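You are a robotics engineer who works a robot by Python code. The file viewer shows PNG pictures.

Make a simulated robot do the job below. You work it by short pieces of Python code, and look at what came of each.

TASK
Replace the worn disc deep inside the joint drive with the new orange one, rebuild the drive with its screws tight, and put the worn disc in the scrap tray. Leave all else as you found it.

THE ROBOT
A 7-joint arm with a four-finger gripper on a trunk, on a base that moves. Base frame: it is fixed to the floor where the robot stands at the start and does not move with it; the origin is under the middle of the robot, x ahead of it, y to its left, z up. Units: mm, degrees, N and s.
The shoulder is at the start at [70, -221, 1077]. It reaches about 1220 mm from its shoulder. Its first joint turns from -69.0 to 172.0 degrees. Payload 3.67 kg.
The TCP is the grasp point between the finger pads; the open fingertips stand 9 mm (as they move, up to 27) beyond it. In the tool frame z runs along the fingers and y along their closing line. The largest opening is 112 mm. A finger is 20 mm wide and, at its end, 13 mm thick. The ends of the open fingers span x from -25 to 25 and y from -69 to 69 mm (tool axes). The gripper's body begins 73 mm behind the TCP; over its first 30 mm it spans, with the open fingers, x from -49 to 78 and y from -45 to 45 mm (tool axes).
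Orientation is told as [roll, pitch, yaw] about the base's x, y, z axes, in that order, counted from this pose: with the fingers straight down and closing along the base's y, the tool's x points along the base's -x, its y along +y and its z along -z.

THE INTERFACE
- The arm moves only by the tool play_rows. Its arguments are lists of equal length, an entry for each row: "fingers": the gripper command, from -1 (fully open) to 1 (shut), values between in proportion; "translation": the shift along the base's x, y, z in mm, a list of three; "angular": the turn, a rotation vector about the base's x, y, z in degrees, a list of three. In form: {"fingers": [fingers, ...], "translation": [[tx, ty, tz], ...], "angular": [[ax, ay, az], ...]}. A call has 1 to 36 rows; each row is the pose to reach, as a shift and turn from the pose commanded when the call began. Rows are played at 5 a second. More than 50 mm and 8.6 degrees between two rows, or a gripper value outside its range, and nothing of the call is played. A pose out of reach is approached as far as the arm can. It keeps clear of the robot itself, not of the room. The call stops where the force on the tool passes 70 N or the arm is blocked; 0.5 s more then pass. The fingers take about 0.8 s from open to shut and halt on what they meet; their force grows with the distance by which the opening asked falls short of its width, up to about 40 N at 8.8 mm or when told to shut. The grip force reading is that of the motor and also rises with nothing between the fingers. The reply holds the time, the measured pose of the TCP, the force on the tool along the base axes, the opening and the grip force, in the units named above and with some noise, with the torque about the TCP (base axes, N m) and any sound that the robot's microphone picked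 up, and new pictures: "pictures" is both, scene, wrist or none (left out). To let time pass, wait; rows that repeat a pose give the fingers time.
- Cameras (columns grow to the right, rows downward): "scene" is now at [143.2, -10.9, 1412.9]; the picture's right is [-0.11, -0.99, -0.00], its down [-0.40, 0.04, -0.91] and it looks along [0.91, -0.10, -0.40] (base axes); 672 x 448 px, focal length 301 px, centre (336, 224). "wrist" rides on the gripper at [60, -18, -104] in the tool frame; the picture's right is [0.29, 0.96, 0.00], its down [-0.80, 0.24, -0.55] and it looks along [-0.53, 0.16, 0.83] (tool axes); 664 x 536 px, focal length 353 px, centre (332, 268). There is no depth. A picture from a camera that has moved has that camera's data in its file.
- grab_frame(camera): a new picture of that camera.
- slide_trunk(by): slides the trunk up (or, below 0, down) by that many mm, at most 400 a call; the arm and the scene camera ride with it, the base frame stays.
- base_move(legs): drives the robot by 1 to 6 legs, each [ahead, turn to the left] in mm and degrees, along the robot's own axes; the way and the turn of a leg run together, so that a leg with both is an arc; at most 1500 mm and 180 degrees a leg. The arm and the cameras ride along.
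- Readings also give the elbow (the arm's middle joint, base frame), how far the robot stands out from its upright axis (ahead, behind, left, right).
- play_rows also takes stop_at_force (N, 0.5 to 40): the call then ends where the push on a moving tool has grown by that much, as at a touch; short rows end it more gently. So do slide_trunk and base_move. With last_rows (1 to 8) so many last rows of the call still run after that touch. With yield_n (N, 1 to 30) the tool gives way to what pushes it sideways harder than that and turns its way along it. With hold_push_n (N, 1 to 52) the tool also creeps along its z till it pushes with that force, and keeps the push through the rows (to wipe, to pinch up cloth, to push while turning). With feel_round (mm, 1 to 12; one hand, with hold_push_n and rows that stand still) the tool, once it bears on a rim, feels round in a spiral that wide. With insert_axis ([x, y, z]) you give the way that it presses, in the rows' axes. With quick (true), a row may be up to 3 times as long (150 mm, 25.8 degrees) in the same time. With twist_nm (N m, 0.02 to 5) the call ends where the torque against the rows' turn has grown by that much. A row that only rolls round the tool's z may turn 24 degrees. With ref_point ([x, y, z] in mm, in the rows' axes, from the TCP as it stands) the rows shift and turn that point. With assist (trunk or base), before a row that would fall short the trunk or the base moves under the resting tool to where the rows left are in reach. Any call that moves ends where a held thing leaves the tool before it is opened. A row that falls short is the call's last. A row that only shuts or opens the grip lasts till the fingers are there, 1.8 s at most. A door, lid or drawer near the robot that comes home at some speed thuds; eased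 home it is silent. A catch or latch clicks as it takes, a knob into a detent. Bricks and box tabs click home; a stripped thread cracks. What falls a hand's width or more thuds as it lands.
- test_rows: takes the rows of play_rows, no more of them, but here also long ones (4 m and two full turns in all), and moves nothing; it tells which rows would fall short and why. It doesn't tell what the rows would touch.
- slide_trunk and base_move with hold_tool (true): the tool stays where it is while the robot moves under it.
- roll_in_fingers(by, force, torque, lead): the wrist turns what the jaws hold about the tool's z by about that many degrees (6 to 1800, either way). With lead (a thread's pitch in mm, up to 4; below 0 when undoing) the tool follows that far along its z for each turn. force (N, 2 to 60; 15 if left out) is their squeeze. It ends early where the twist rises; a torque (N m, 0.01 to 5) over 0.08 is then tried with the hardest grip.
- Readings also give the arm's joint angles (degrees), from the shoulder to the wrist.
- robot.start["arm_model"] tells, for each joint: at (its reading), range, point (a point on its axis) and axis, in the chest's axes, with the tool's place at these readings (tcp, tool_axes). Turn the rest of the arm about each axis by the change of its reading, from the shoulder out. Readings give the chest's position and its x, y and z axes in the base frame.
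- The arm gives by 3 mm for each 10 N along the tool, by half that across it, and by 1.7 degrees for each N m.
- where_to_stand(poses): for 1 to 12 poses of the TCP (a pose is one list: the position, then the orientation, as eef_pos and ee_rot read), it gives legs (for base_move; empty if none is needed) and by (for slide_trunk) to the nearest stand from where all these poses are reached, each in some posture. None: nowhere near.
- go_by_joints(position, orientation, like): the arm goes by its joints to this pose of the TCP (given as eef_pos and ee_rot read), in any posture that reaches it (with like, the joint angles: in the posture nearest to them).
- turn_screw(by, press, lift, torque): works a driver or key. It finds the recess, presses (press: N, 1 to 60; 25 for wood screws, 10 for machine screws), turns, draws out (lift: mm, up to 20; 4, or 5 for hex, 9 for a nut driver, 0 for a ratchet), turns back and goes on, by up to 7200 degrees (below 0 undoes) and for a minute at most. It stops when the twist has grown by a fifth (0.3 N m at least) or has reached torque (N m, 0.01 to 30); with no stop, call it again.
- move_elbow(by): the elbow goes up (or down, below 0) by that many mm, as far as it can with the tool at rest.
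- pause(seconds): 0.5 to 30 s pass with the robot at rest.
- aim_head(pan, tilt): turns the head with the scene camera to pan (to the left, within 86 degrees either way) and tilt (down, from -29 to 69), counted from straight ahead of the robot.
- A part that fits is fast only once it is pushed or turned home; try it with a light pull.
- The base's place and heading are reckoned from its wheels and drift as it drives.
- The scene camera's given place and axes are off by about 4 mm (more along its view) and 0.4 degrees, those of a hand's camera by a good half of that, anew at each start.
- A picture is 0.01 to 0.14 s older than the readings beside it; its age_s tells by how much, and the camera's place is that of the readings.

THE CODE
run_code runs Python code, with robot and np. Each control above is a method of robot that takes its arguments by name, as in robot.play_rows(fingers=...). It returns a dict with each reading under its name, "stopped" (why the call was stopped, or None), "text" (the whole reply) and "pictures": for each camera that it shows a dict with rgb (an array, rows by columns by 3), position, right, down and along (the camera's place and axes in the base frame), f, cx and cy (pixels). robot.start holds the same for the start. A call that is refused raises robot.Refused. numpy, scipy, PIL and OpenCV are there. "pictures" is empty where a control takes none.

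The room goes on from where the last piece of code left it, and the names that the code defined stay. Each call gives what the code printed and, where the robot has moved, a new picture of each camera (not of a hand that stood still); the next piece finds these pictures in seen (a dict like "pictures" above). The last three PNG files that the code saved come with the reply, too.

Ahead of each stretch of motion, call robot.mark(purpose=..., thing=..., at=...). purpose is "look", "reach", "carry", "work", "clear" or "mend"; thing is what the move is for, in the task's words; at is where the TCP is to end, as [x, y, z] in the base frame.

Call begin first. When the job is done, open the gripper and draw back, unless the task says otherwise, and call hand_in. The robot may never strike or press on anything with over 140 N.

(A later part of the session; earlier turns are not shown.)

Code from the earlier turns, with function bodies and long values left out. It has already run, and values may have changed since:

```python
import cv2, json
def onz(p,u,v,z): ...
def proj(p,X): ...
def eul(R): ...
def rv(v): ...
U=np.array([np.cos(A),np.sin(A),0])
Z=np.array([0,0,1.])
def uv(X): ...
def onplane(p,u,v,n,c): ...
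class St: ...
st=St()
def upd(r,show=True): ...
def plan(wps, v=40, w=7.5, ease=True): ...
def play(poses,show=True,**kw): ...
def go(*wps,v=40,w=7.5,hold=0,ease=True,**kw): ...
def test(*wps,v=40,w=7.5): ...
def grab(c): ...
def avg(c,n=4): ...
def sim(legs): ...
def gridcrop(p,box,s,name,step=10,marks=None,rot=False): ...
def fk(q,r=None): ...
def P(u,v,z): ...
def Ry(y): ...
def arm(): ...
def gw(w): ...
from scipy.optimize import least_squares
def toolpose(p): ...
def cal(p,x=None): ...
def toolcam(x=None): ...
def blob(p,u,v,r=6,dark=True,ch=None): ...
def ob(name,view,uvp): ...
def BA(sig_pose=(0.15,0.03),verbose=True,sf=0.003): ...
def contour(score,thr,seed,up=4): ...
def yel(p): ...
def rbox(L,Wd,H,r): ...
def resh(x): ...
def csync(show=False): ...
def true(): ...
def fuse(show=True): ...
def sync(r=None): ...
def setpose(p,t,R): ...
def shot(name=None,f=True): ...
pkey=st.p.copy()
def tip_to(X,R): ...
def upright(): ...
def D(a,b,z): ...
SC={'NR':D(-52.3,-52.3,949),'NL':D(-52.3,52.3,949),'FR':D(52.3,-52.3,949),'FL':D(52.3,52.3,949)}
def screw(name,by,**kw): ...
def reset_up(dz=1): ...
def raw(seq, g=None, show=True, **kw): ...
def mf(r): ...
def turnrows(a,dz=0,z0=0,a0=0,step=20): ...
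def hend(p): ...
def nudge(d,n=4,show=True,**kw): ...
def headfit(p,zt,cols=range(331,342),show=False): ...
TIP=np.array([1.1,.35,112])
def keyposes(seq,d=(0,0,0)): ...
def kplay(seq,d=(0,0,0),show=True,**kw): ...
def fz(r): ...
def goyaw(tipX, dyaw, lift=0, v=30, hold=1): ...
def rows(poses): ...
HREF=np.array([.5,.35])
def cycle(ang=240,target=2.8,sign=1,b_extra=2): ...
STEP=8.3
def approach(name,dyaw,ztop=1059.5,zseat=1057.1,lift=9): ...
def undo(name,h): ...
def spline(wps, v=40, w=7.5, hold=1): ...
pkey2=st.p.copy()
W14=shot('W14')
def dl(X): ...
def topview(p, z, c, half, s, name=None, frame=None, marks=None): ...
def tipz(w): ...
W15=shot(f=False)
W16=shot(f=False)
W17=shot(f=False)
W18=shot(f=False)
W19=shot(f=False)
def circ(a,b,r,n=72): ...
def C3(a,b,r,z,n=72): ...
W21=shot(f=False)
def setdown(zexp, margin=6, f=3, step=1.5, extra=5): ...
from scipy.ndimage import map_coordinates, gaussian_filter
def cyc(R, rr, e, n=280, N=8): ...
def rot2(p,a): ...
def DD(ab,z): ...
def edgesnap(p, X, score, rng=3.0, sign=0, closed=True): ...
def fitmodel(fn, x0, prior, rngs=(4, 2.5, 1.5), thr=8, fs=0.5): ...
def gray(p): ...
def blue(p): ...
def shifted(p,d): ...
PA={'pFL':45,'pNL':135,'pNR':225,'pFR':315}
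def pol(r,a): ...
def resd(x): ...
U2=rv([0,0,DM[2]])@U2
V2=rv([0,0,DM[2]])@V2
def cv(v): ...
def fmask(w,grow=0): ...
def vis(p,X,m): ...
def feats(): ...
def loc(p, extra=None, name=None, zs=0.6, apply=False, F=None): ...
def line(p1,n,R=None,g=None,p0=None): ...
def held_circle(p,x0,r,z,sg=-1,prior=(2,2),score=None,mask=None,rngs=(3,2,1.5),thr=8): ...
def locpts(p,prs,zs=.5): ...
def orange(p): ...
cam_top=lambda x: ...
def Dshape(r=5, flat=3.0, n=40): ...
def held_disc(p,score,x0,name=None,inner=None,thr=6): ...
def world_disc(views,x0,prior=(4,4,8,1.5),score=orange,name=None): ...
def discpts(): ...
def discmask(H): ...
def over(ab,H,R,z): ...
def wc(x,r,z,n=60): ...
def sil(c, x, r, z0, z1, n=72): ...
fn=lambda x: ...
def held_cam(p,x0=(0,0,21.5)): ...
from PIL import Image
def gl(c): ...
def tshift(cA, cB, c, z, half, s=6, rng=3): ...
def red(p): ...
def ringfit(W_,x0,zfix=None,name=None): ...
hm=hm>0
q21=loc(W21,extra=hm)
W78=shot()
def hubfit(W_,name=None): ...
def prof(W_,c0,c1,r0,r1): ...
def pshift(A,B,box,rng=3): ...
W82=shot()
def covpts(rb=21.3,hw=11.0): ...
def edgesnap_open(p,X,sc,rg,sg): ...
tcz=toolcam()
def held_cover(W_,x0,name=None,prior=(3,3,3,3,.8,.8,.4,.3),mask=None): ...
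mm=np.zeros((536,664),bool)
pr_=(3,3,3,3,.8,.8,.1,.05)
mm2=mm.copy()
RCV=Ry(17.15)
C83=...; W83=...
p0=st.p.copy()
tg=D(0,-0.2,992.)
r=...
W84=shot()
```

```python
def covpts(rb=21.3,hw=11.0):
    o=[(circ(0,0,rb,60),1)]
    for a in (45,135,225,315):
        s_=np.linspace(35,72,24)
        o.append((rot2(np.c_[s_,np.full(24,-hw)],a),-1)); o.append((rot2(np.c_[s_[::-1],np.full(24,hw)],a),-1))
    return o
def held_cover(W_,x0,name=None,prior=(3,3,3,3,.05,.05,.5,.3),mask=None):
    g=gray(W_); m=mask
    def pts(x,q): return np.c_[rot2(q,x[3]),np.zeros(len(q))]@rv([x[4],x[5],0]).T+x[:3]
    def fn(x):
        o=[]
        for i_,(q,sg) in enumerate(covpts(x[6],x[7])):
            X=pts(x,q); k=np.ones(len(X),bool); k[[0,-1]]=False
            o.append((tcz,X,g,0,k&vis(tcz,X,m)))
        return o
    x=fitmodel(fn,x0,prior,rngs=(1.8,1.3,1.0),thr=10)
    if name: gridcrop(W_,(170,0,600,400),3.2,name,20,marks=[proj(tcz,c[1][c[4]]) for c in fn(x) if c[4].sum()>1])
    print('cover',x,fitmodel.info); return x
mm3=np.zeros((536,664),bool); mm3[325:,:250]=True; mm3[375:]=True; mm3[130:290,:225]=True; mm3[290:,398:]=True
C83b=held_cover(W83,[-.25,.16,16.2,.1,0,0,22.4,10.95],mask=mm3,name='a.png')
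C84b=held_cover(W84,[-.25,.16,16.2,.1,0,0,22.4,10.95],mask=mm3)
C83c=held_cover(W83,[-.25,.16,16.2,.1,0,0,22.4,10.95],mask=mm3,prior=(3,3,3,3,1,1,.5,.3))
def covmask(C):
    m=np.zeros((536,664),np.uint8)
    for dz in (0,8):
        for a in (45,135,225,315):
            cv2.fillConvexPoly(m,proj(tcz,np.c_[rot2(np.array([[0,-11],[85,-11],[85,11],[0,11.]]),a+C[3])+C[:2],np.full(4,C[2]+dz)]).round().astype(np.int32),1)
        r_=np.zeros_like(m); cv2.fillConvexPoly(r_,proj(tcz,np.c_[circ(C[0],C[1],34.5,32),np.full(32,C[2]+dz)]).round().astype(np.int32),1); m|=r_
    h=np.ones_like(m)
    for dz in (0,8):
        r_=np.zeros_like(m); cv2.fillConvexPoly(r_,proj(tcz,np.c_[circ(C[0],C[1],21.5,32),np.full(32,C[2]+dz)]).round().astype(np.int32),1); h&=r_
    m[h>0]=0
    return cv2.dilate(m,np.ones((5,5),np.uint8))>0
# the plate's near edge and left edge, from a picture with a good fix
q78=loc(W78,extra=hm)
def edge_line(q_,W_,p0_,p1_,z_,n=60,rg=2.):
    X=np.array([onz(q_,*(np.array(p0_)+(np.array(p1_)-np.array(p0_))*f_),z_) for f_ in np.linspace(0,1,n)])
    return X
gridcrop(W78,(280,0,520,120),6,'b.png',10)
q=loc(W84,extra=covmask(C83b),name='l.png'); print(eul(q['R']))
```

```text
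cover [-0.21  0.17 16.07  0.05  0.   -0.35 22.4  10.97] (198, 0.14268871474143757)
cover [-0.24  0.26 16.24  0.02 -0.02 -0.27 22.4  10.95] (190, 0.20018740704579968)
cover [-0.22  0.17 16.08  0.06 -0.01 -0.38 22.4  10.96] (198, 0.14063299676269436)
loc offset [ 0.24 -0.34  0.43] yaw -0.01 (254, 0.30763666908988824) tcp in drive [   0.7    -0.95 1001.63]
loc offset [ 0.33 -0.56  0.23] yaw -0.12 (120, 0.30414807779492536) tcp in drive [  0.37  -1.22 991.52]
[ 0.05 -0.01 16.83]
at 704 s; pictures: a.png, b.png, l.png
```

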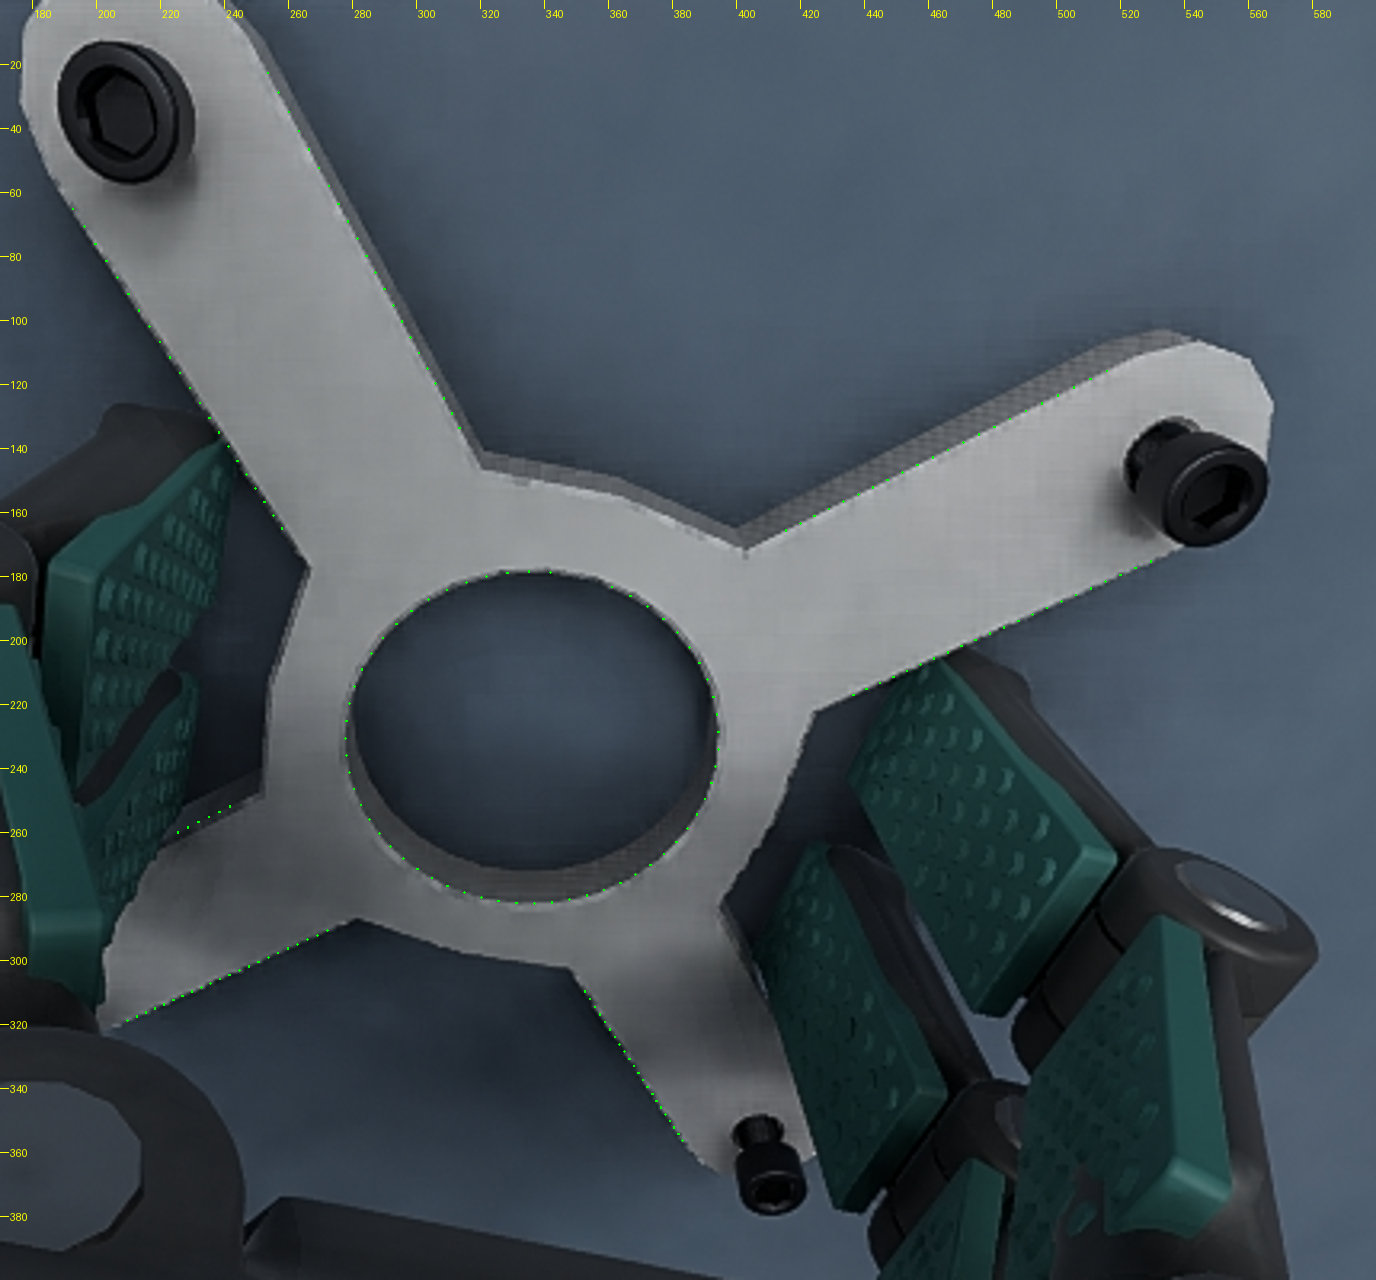

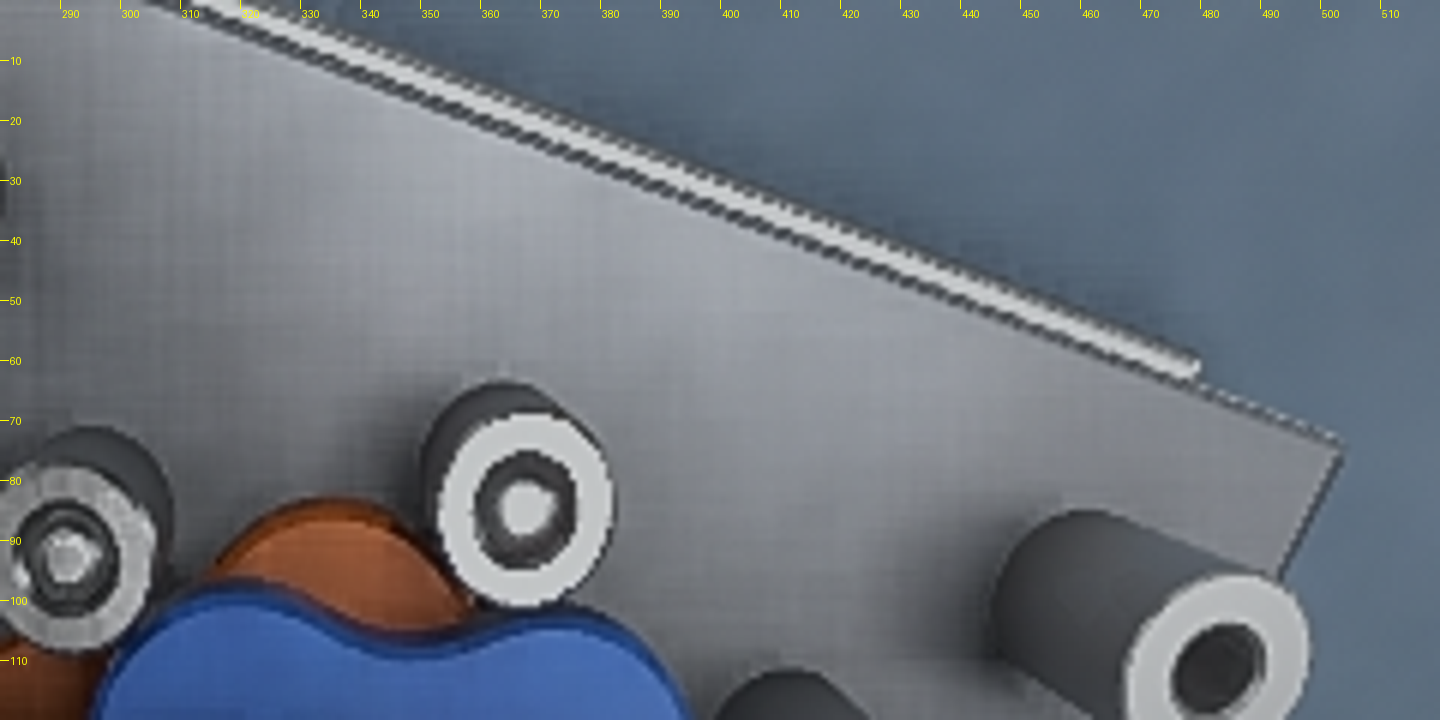

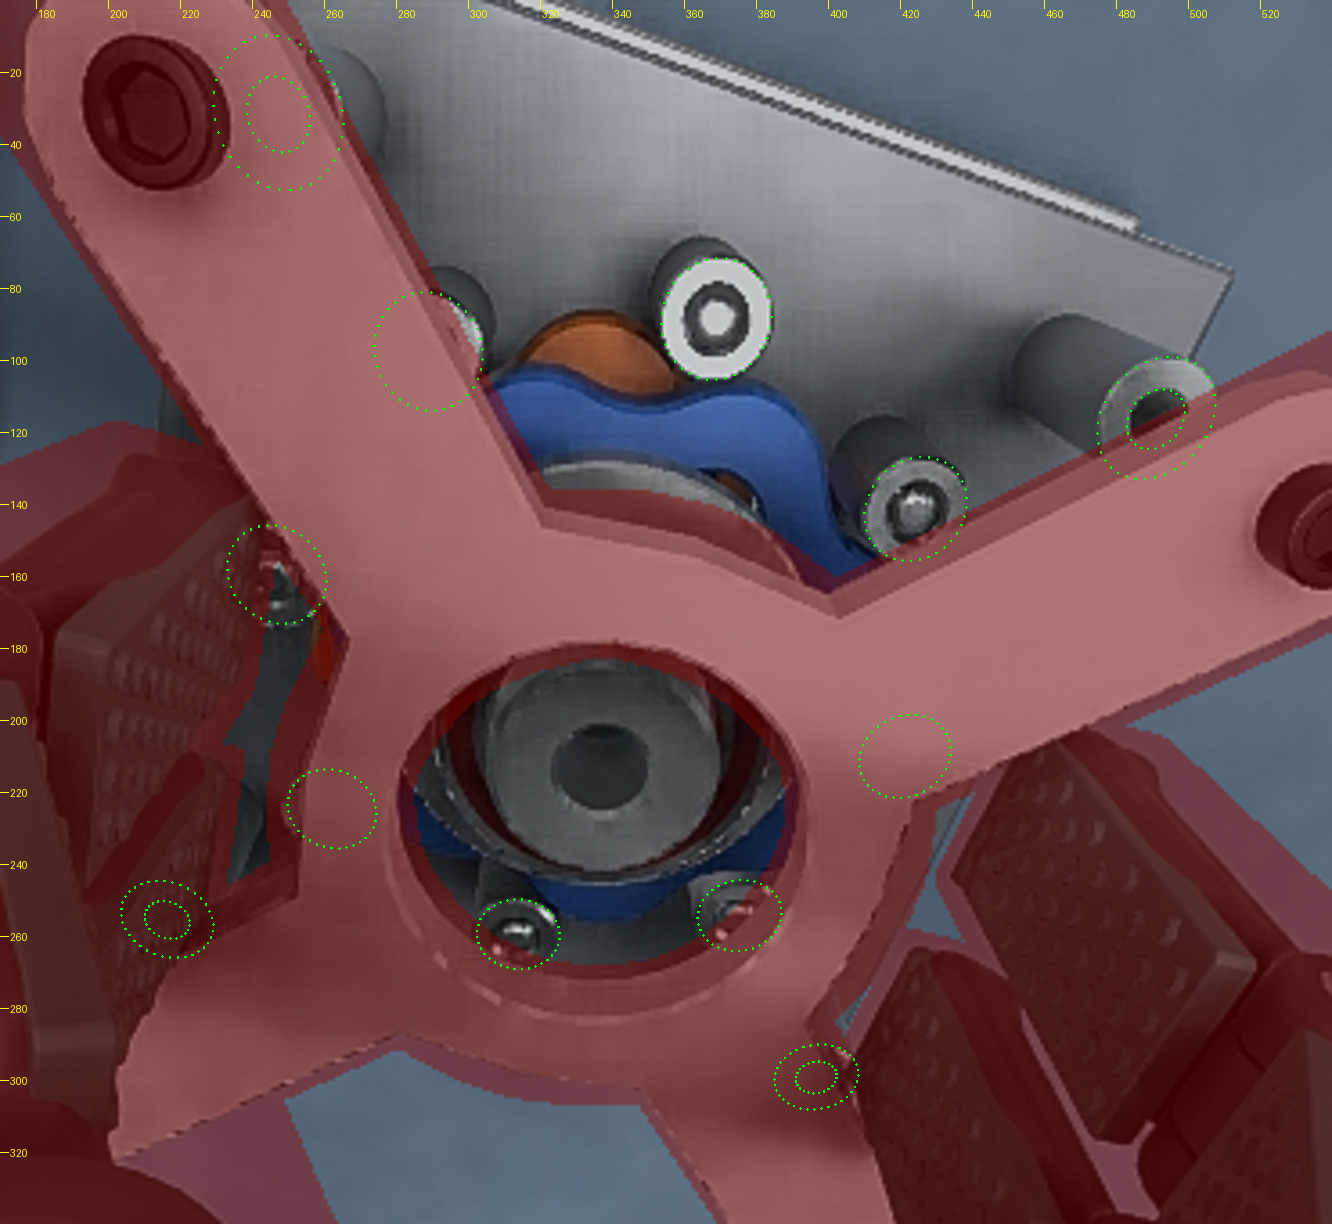

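```python
print(PA)
def plate_edge(q_,W_):
    g=cv2.GaussianBlur(gray(W_).astype(np.float32),(0,0),.6)
    bs=np.linspace(-25,50,76); As=np.arange(-76,-60,.1); out=[]
    for b_ in bs:
        X=np.array([D(a_,b_,897) for a_ in As]); pr=proj(q_,X)
        if pr[:,1].min()<-25: continue
        v=map_coordinates(g,[pr[:,1]-.5,pr[:,0]-.5],order=1,mode='nearest'); ok=pr[:,1]>2
        if ok.sum()<120: continue
        v=np.where(ok,v,255); i=v.argmin(); out.append((b_,As[i]))
    o=np.array(out); s=least_squares(lambda x:o[:,1]-x[0]-x[1]*o[:,0],[np.median(o[:,1]),0],loss='cauchy',f_scale=.1)
    return s.x[0],np.degrees(s.x[1]),len(o),np.median(abs(s.fun))
C15b=held_cover(W15,[0,0,7.6,.2,0,0,22.4,10.95],mask=mm3,name='a.png')
C16b=held_cover(W16,[0,0,7.6,.2,0,0,22.4,10.95],mask=mm3)
q15=loc(W15,extra=covmask(C16b)|hm); q16=loc(W16,extra=covmask(C16b)|hm)
for l_,q_,W_ in (('78',q78,W78),('21',q21,W21),('84',q,W84),('15',q15,W15),('16',q16,W16)):
    print(l_,plate_edge(q_,W_),eul(q_['R']))
for l_,q_,C_ in (('15',q15,C15b),('16',q16,C16b),('84',q,C84b)): print(l_,dl(q_['t']+q_['R']@C_[:3]),eul(q_['R'])[2]-C_[3])
hb=held_circle(W84,[0,0],6.0,991.5-955.0,sg=1); print('hub hole in tool',hb)
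```

```text
{'pFL': 45, 'pNL': 135, 'pNR': 225, 'pFR': 315}
cover [ 0.06  0.09  7.15  0.05 -0.02 -0.21 22.52 10.91] (190, 0.22247291279896492)
cover [-0.14  0.17  7.42  0.04 -0.02 -0.33 22.43 10.94] (192, 0.16135392597145706)
loc offset [-0.9   0.02  1.11] yaw 0.00 (40, 0.1470848683324019) tcp in drive [ -0.61  -0.06 952.61]
loc offset [-0.3   0.71  0.68] yaw -0.02 (51, 0.18825963054471562) tcp in drive [  0.     0.63 958.18]
78 (np.float64(-72.01455515875129), np.float64(0.14236547860673313), 75, np.float64(0.07489570959207624)) [ 0.05  0.03 17.22]
21 (np.float64(-71.85970353370044), np.float64(0.13273368584965536), 71, np.float64(0.07398785938397667)) [-0.    0.   17.22]
84 (np.float64(-72.15423373596653), np.float64(0.09234567417362985), 74, np.float64(0.09540536961921454)) [ 0.05 -0.01 16.83]
15 (np.float64(-71.98641983998917), np.float64(0.18138864074083694), 69, np.float64(0.07373091113730955)) [ 0.   0.  17.2]
16 (np.float64(-71.90290832014486), np.float64(0.046316610416242125), 68, np.float64(0.07542349024030576)) [ 0.    0.   17.18]
15 [ -0.67   0.03 945.46] 17.152144055259825
16 [  0.14   0.8  950.76] 17.140574165585555
84 [  0.61  -0.95 975.29] 16.816791434629497
hub hole in tool [-0.36  0.58]
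at 704 s; pictures: a.png
```

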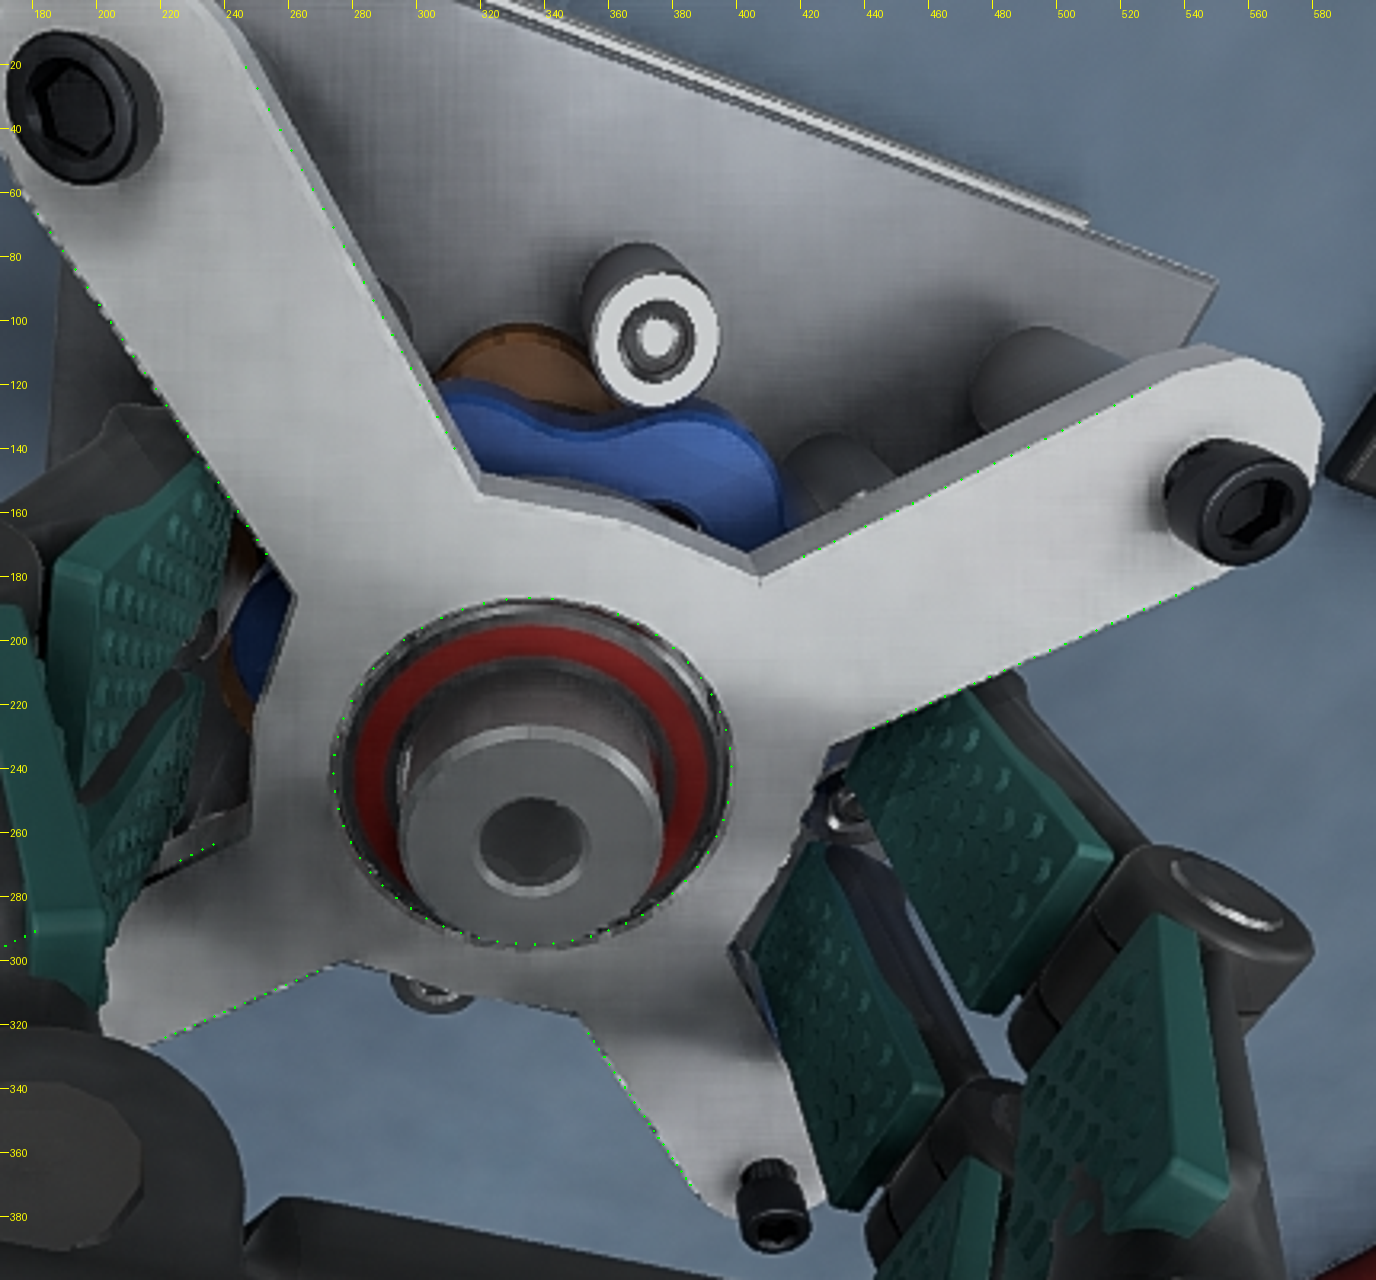

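```python
tg=st.p+V2*.7-U2*.25; tg[2]=974.
r=play(spline([(tg,rv([0,0,.1])@st.R,None)],v=9,hold=2),stop_at_force=4)
W85=shot()
C85=held_cover(W85,C84b,mask=mm3)
q=loc(W85,extra=covmask(C85)); print(plate_edge(q,W85),dl(q['t']+q['R']@C85[:3]),eul(q['R'])[2]-C85[3])
for z_ in (19,20,21): print('hub',z_,held_circle(W85,[0,0],6.0,z_,sg=1))
print('hub then',held_circle(W15,[0,0],6.0,-3,sg=1),held_circle(W16,[0,0],6.0,3,sg=1))
gridcrop(W85,(260,160,420,300),8,'a.png',10)
```

```text
t 705.1 pos [924.1, -406.7, 973.5] rot [0.1, -0.1, 16.9] F [-0.2, 0.0, -1.5] M [-0.01, -0.01, 0.02] w 81.1 gf 40.6 stop None
    mean force: [0.01, 0.16, -1.55] | joints allow a turn about the tool's z of: [110.0, -230.0]
  innov [-1.55  0.57 -0.5 ] [-0.25 -1.49 -0.04] [ 0.07 -0.09 -0.14] -> est [ 770.58 -654.51  973.89] [ 0.06 -0.04 17.01]
cover [-0.23  0.25 16.22  0.02 -0.03 -0.28 22.41 10.94] (194, 0.1938630056910663)
loc offset [-0.38 -0.09  1.04] yaw -0.12 (64, 0.26712919838499427) tcp in drive [ -0.96  -0.24 974.93]
(np.float64(-72.28581108652584), np.float64(0.03693932223224834), 74, np.float64(0.08033102775615669)) [ -0.72   0.04 958.7 ] 16.866075551624974
hub 19 [-1.47  0.34]
hub 20 [-1.91  0.45]
hub 21 [-2.37  0.59]
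hub then [-0.93  0.63] [-0.34 -0.04]
at 705 s; pictures: scene, wrist, a.png
```

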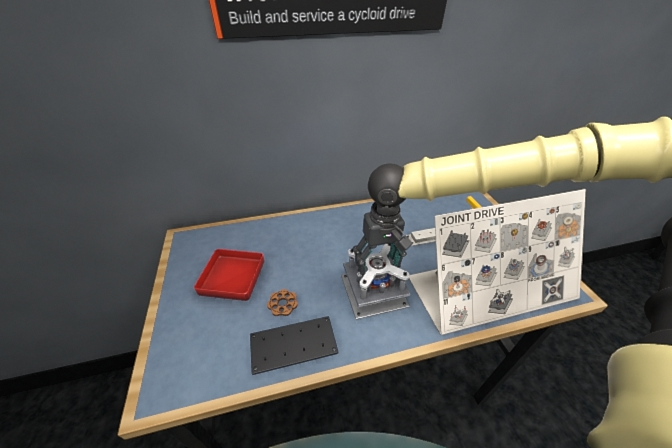

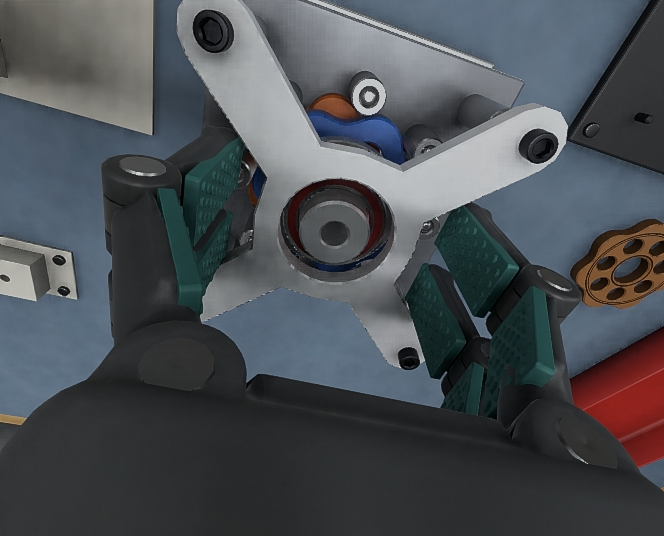

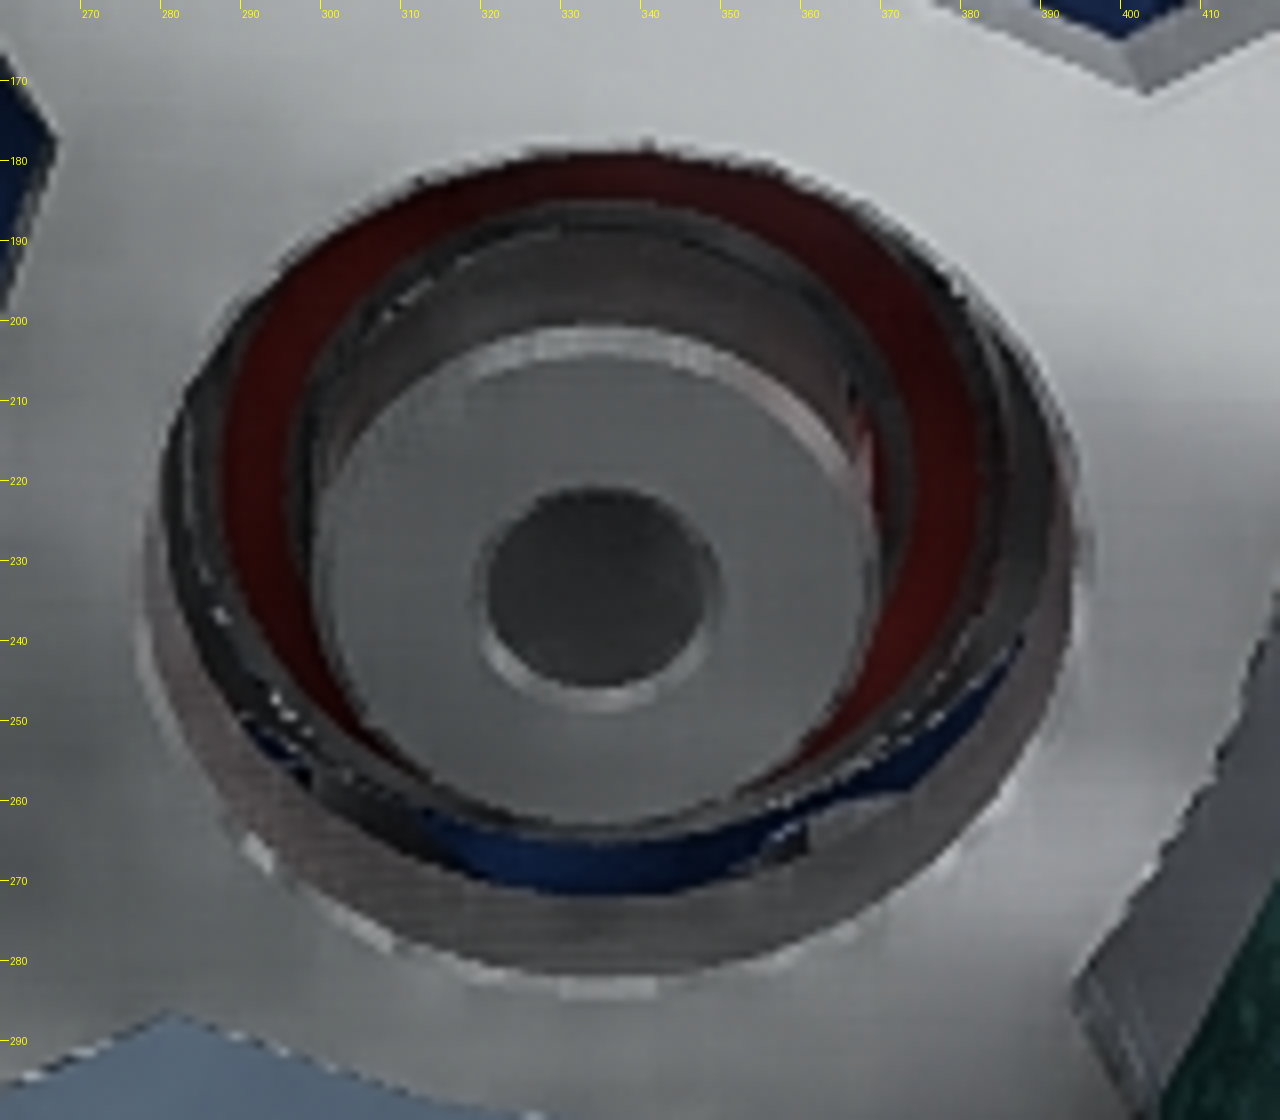

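```python
tg=st.p+U2*.85-Z*.5
r=play([(tg,rv([0,0,.1])@st.R,st.g)]*2,show=False)
r=setdown(960,f=4,step=1.3,extra=2.5)
r=nudge([0,0,0],n=3)
W86=shot(f=False)
C86=held_cover(W86,C85,mask=mm3)
q=loc(W86,extra=covmask(C86)|hm); print(plate_edge(q,W86),dl(q['t']+q['R']@C86[:3]),eul(q['R'])[2]-C86[3])
```

```text
touch [ 771.43 -654.51  960.82] F [-0.8, -0.6, -0.5] w 81.1 
t 709.6 cmd [ 771.43 -654.51  960.82] meas [ 770.61 -654.95  960.5 ] [0.1, 0.0, 16.9] F [-0.16  0.31 -1.49] M [-0.03, -0.01, -0.01] w 81.1  
cover [ 0.05  0.2  15.84 -0.02 -0.05 -0.23 22.56 10.89] (194, 0.22778239198202255)
loc offset [-0.66 -0.92  1.1 ] yaw -0.38 (47, 0.19113874021189592) tcp in drive [ -0.4   -1.06 961.92]
(np.float64(-72.00077605839756), np.float64(0.22202818330527574), 71, np.float64(0.06977507575014086)) [ -0.44  -0.84 946.08] 16.748535527781883
at 710 s; pictures: scene, wrist
```

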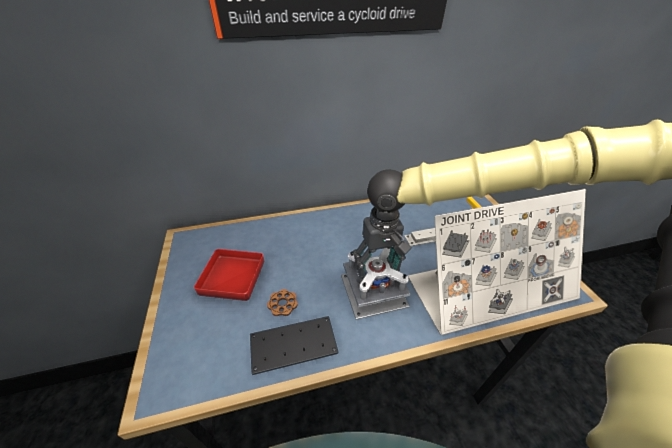

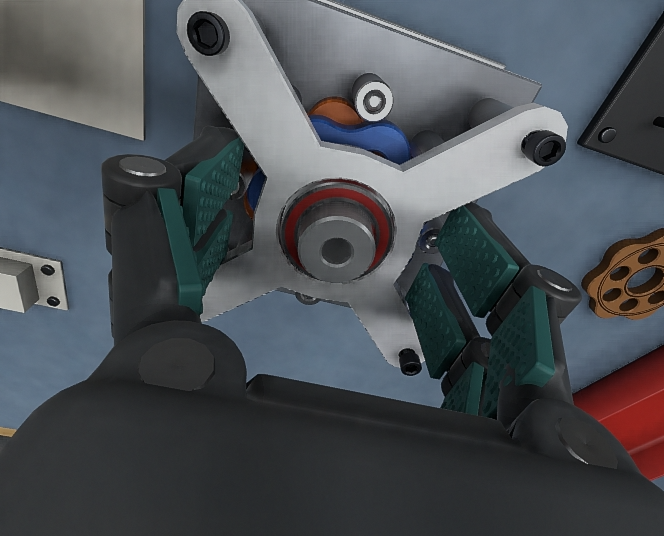

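```python
robot.mark(purpose='work',thing='cover',at=(st.p-Z*1.8).tolist())
r=nudge([0,0,-1.8],n=4)
W87=shot(f=False)
C87=held_cover(W87,C85,mask=mm3)
q=loc(W87,extra=covmask(C87)|hm); print(plate_edge(q,W87),dl(q['t']+q['R']@C87[:3]),eul(q['R'])[2]-C87[3])
def toolview(W_,C_,c,half,s,dz=0):
    n=int(2*half*s); a=(np.arange(n)+.5)/s-half; aa,bb=np.meshgrid(-a,a,indexing='ij')
    X=np.stack([C_[0]+c[0]+aa,C_[1]+c[1]+bb,np.full_like(aa,C_[2]+dz)],-1); pr=proj(tcz,X)-.5
    return cv2.remap(W_['rgb'],pr[...,0].astype(np.float32),pr[...,1].astype(np.float32),cv2.INTER_CUBIC)
rows_=[]
for W_,C_ in ((W15,C15b),(W87,C87)):
    rows_.append(np.hstack([cv2.resize(toolview(W_,C_,c,h_,16),(480,480)) for c,h_ in (((0,0),30),((52,-52),14),((48,56),14),((-60,56),16))]))
Image.fromarray(np.clip(np.vstack(rows_)*1.3,0,255).astype(np.uint8)).save('a.png')
```

```text
t 710.5 cmd [ 771.43 -654.51  959.02] meas [ 770.71 -654.25  959.8 ] [0.0, 0.2, 17.0] F [-0.4  -0.27  2.75] M [-0.34, 0.13, -0.01] w 81.1  
cover [ 0.03  0.17 15.86 -0.01 -0.05 -0.23 22.55 10.9 ] (199, 0.21539404194541306)
loc offset [-0.49 -0.42  3.28] yaw -0.33 (55, 0.1677244646764374) tcp in drive [ -0.22  -0.56 962.3 ]
(np.float64(-71.79617830096684), np.float64(0.26953604621055915), 70, np.float64(0.06445814010950202)) [ -0.24  -0.37 946.44] 16.787754058253082
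at 711 s; pictures: scene, wrist, a.png
```

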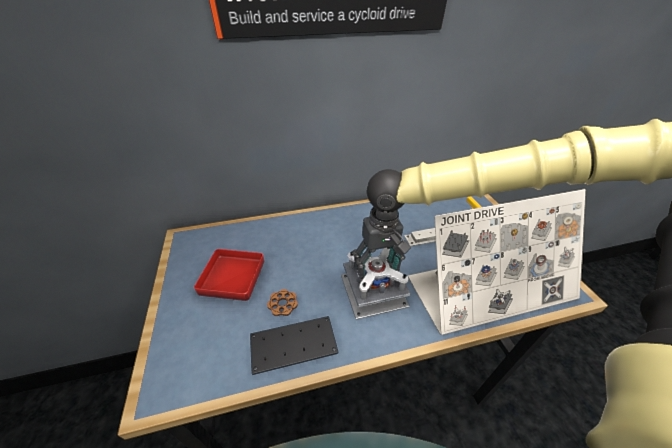

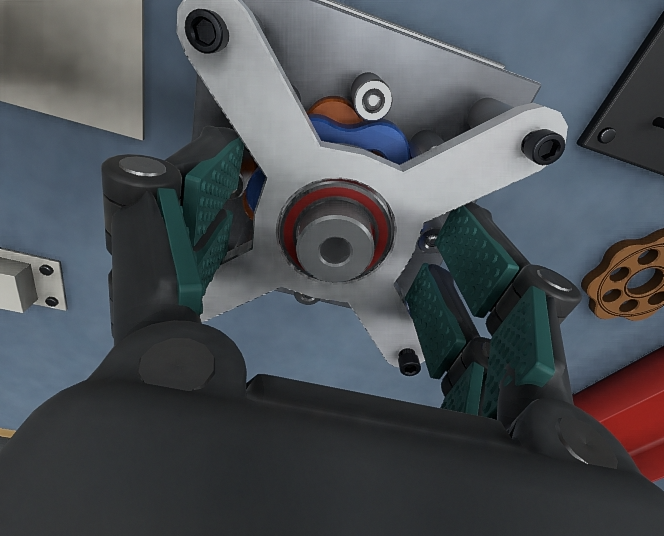

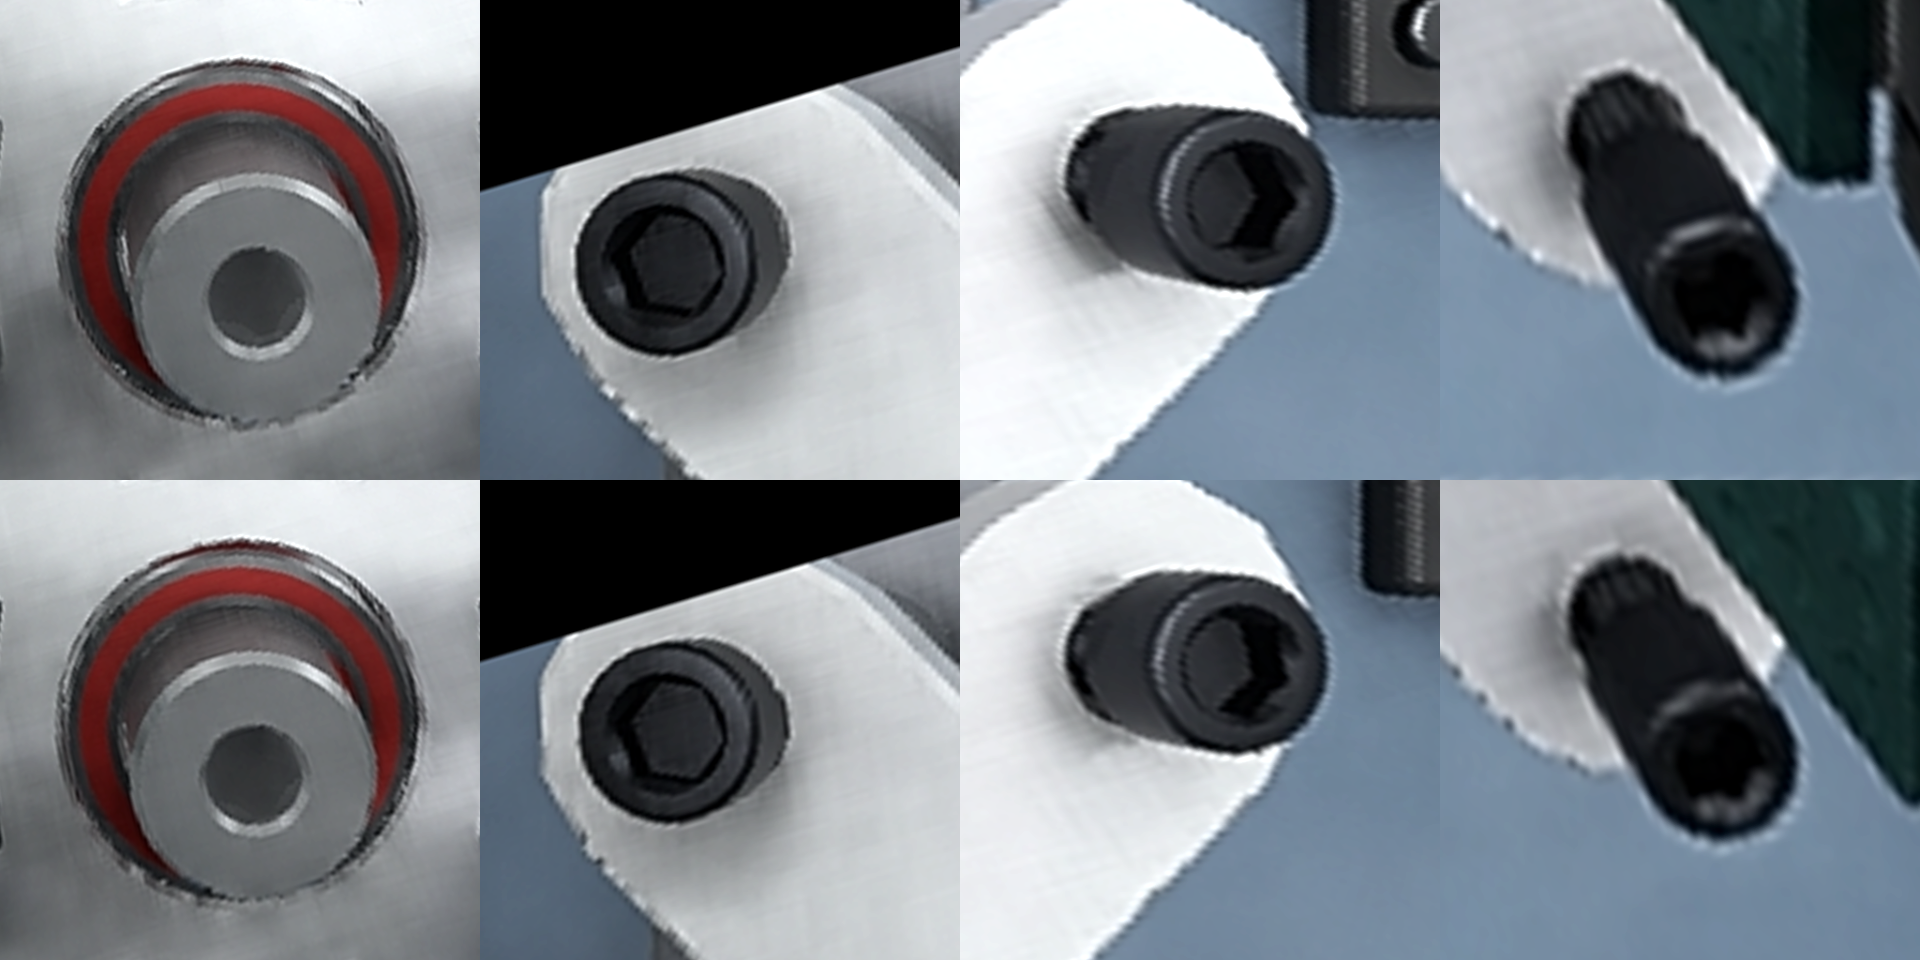

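```python
p0=st.p.copy()+Z*1.3
robot.mark(purpose='clear',thing='cover',at=(p0+Z*50).tolist())
r=play([(p0,st.R,st.g),(p0,st.R,gw(90)),(p0,st.R,gw(90)),(p0+Z*8,st.R,gw(90)),(p0+Z*26,st.R,gw(90)),(p0+Z*44,st.R,gw(90)),(p0+Z*50,st.R,gw(90))],show=True)
W88=shot()
Image.fromarray(np.hstack([W14['rgb'][:320,180:520],W88['rgb'][:320,180:520]])).resize((2040,960),Image.BICUBIC).save('a.png')
print(uv(pkey),uv(pkey2),{k_:uv(v_) for k_,v_ in SC.items()},TIP,HREF,STEP)
for k_ in range(0,14):
    W_=globals()['W%d'%k_]; t_,R_=toolpose(W_); print(k_,uv(t_),eul(R_),W_.get('w'))
```

```text
t 712.5 pos [926.3, -407.5, 1009.5] rot [0.0, 0.2, 16.9] F [0.6, -0.3, -0.2] M [-0.03, 0.02, -0.01] w 89.9 gf 0.1 stop None
    joints allow a turn about the tool's z of: [110.0, -230.0]
  innov [-0.15 -0.64 -0.82] [ 0.17 -0.6   0.6 ] [-0.14  0.19 -0.2 ] -> est [ 771.43 -654.82 1010.26] [ 0.03  0.04 17.04]
[  934.4 -1043.3   950.9] [  934.15 -1044.34   951.3 ] {'NR': array([ 719.75, -707.14,  949.  ]), 'NL': array([ 718.66, -602.55,  949.  ]), 'FR': array([ 824.34, -706.05,  949.  ]), 'FL': array([ 823.25, -601.46,  949.  ])} [  1.1    0.35 112.  ] [0.5  0.35] 8.3
0 [ 488.8  -531.45 1043.27] [-0.04  0.02  0.01] None
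1 [ 536.89 -915.73 1065.9 ] [ 12.8  -35.92  -4.37] None
2 [  580.97 -1083.29  1064.43] [ 12.65 -35.93  -4.11] None
3 [ 686.45 -657.93 1169.  ] [-0.06 -0.03 -0.32] None
4 [  916.4 -1070.3  1120.4] [-0.03  0.03 -0.25] None
5 [  939.4 -1042.2  1010.3] [-0.    0.15 16.45] None
6 [  934.4 -1043.3   950.9] [ 0.  0. 17.] None
7 [  934.4 -1043.3   950.9] [ 0.  0. 17.] 15.7
8 [ 719.36 -707.24 1100.54] [ 0.07 -0.13 17.4 ] 15.7
9 [ 720.17 -706.79 1065.45] [ 0.02 -0.07 17.12] 15.7
10 [ 720.37 -706.09 1065.18] [   0.23   -0.67 -164.41] 15.7
11 [ 720.44 -707.59 1066.81] [  -0.17   -0.42 -150.01] 15.7
12 [ 719.93 -706.81 1059.87] [ 0.42  0.04 81.96] 15.7
13 [  935.58 -1043.99  1026.63] [ 0.01 -0.02 17.02] 15.7
at 713 s; pictures: scene, wrist
```

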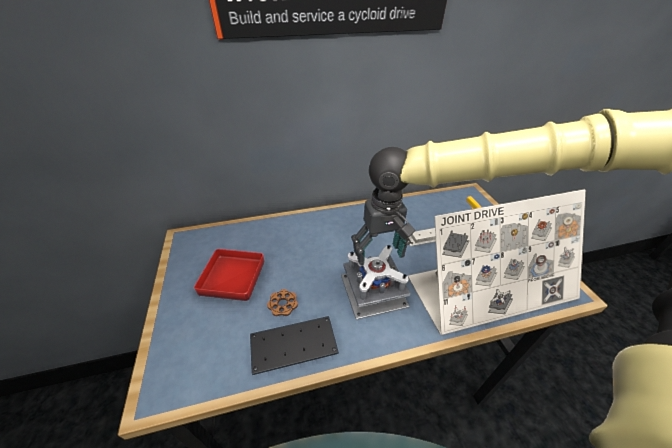

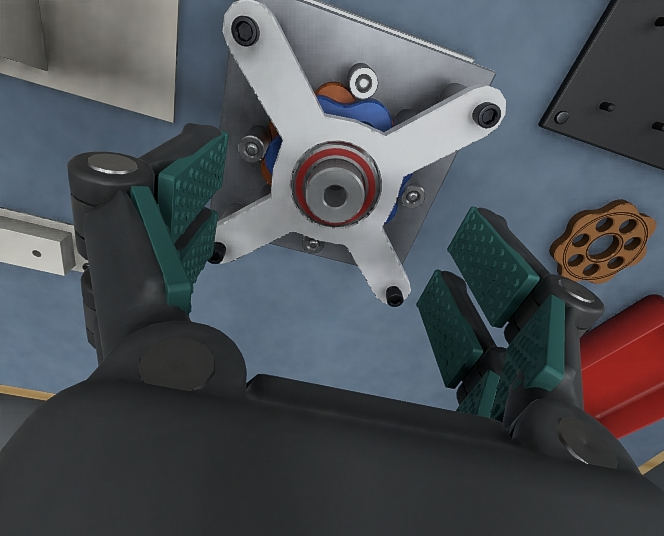

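```python
mm4=np.zeros((536,664),bool); mm4[325:,:250]=True; mm4[375:]=True; mm4[130:330,:228]=True
C14b=held_cover(W14,[1.0,-1.0,65,.2,0,0,22.4,10.95],mask=mm4,prior=(3,3,3,3,.3,.3,.1,.1))
x0=held_circle(W88,[0,0],22.4,64.5,sg=1); C88=held_cover(W88,[x0[0],x0[1],64.5,.1,0,0,22.4,10.95],mask=mm4,prior=(3,3,3,3,.3,.3,.1,.1),name='b.png')
for W_,C_ in ((W14,C14b),(W88,C88)):
    hm2=np.zeros((536,664),np.uint8); cv2.circle(hm2,(335,187),50,1,-1)
    q_=loc(W_,extra=covmask(C_)|(hm2>0)); pe=plate_edge(q_,W_); print(pe,dl(q_['t']+q_['R']@C_[:3]),'yaw vs plate',eul(q_['R'])[2]-C_[3]-(16.9-pe[1]))
Image.fromarray(np.hstack([W14['rgb'][:320,180:520],W88['rgb'][:320,180:520]])).resize((2040,960),Image.BICUBIC).save('a.png')
```

```text
cover [ 1.43 -0.83 64.21  0.4   1.89  0.8  22.39 10.99] (231, 0.22637126155720202)
cover [ 1.2   0.25 63.1   0.28  1.56  0.42 22.4  10.97] (232, 0.28751249360657083)
loc offset [-0.68  0.67  0.48] yaw -0.20 (94, 0.3398818697988166) tcp in drive [  -0.29    0.56 1011.61]
(np.float64(-72.62976020119378), np.float64(0.2698787531269671), 76, np.float64(0.10158530250125751)) [ -1.7   -0.21 947.39] yaw vs plate -0.12273807021351857
loc offset [-0.09  0.32 -0.28] yaw -0.04 (89, 0.2552239156251964) tcp in drive [   0.19   -0.14 1009.99]
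(np.float64(-72.18297719004742), np.float64(-0.010825734701504322), 76, np.float64(0.08798422498115188)) [ -1.06   0.15 946.89] yaw vs plate -0.1968536458849215
at 713 s; pictures: b.png
```

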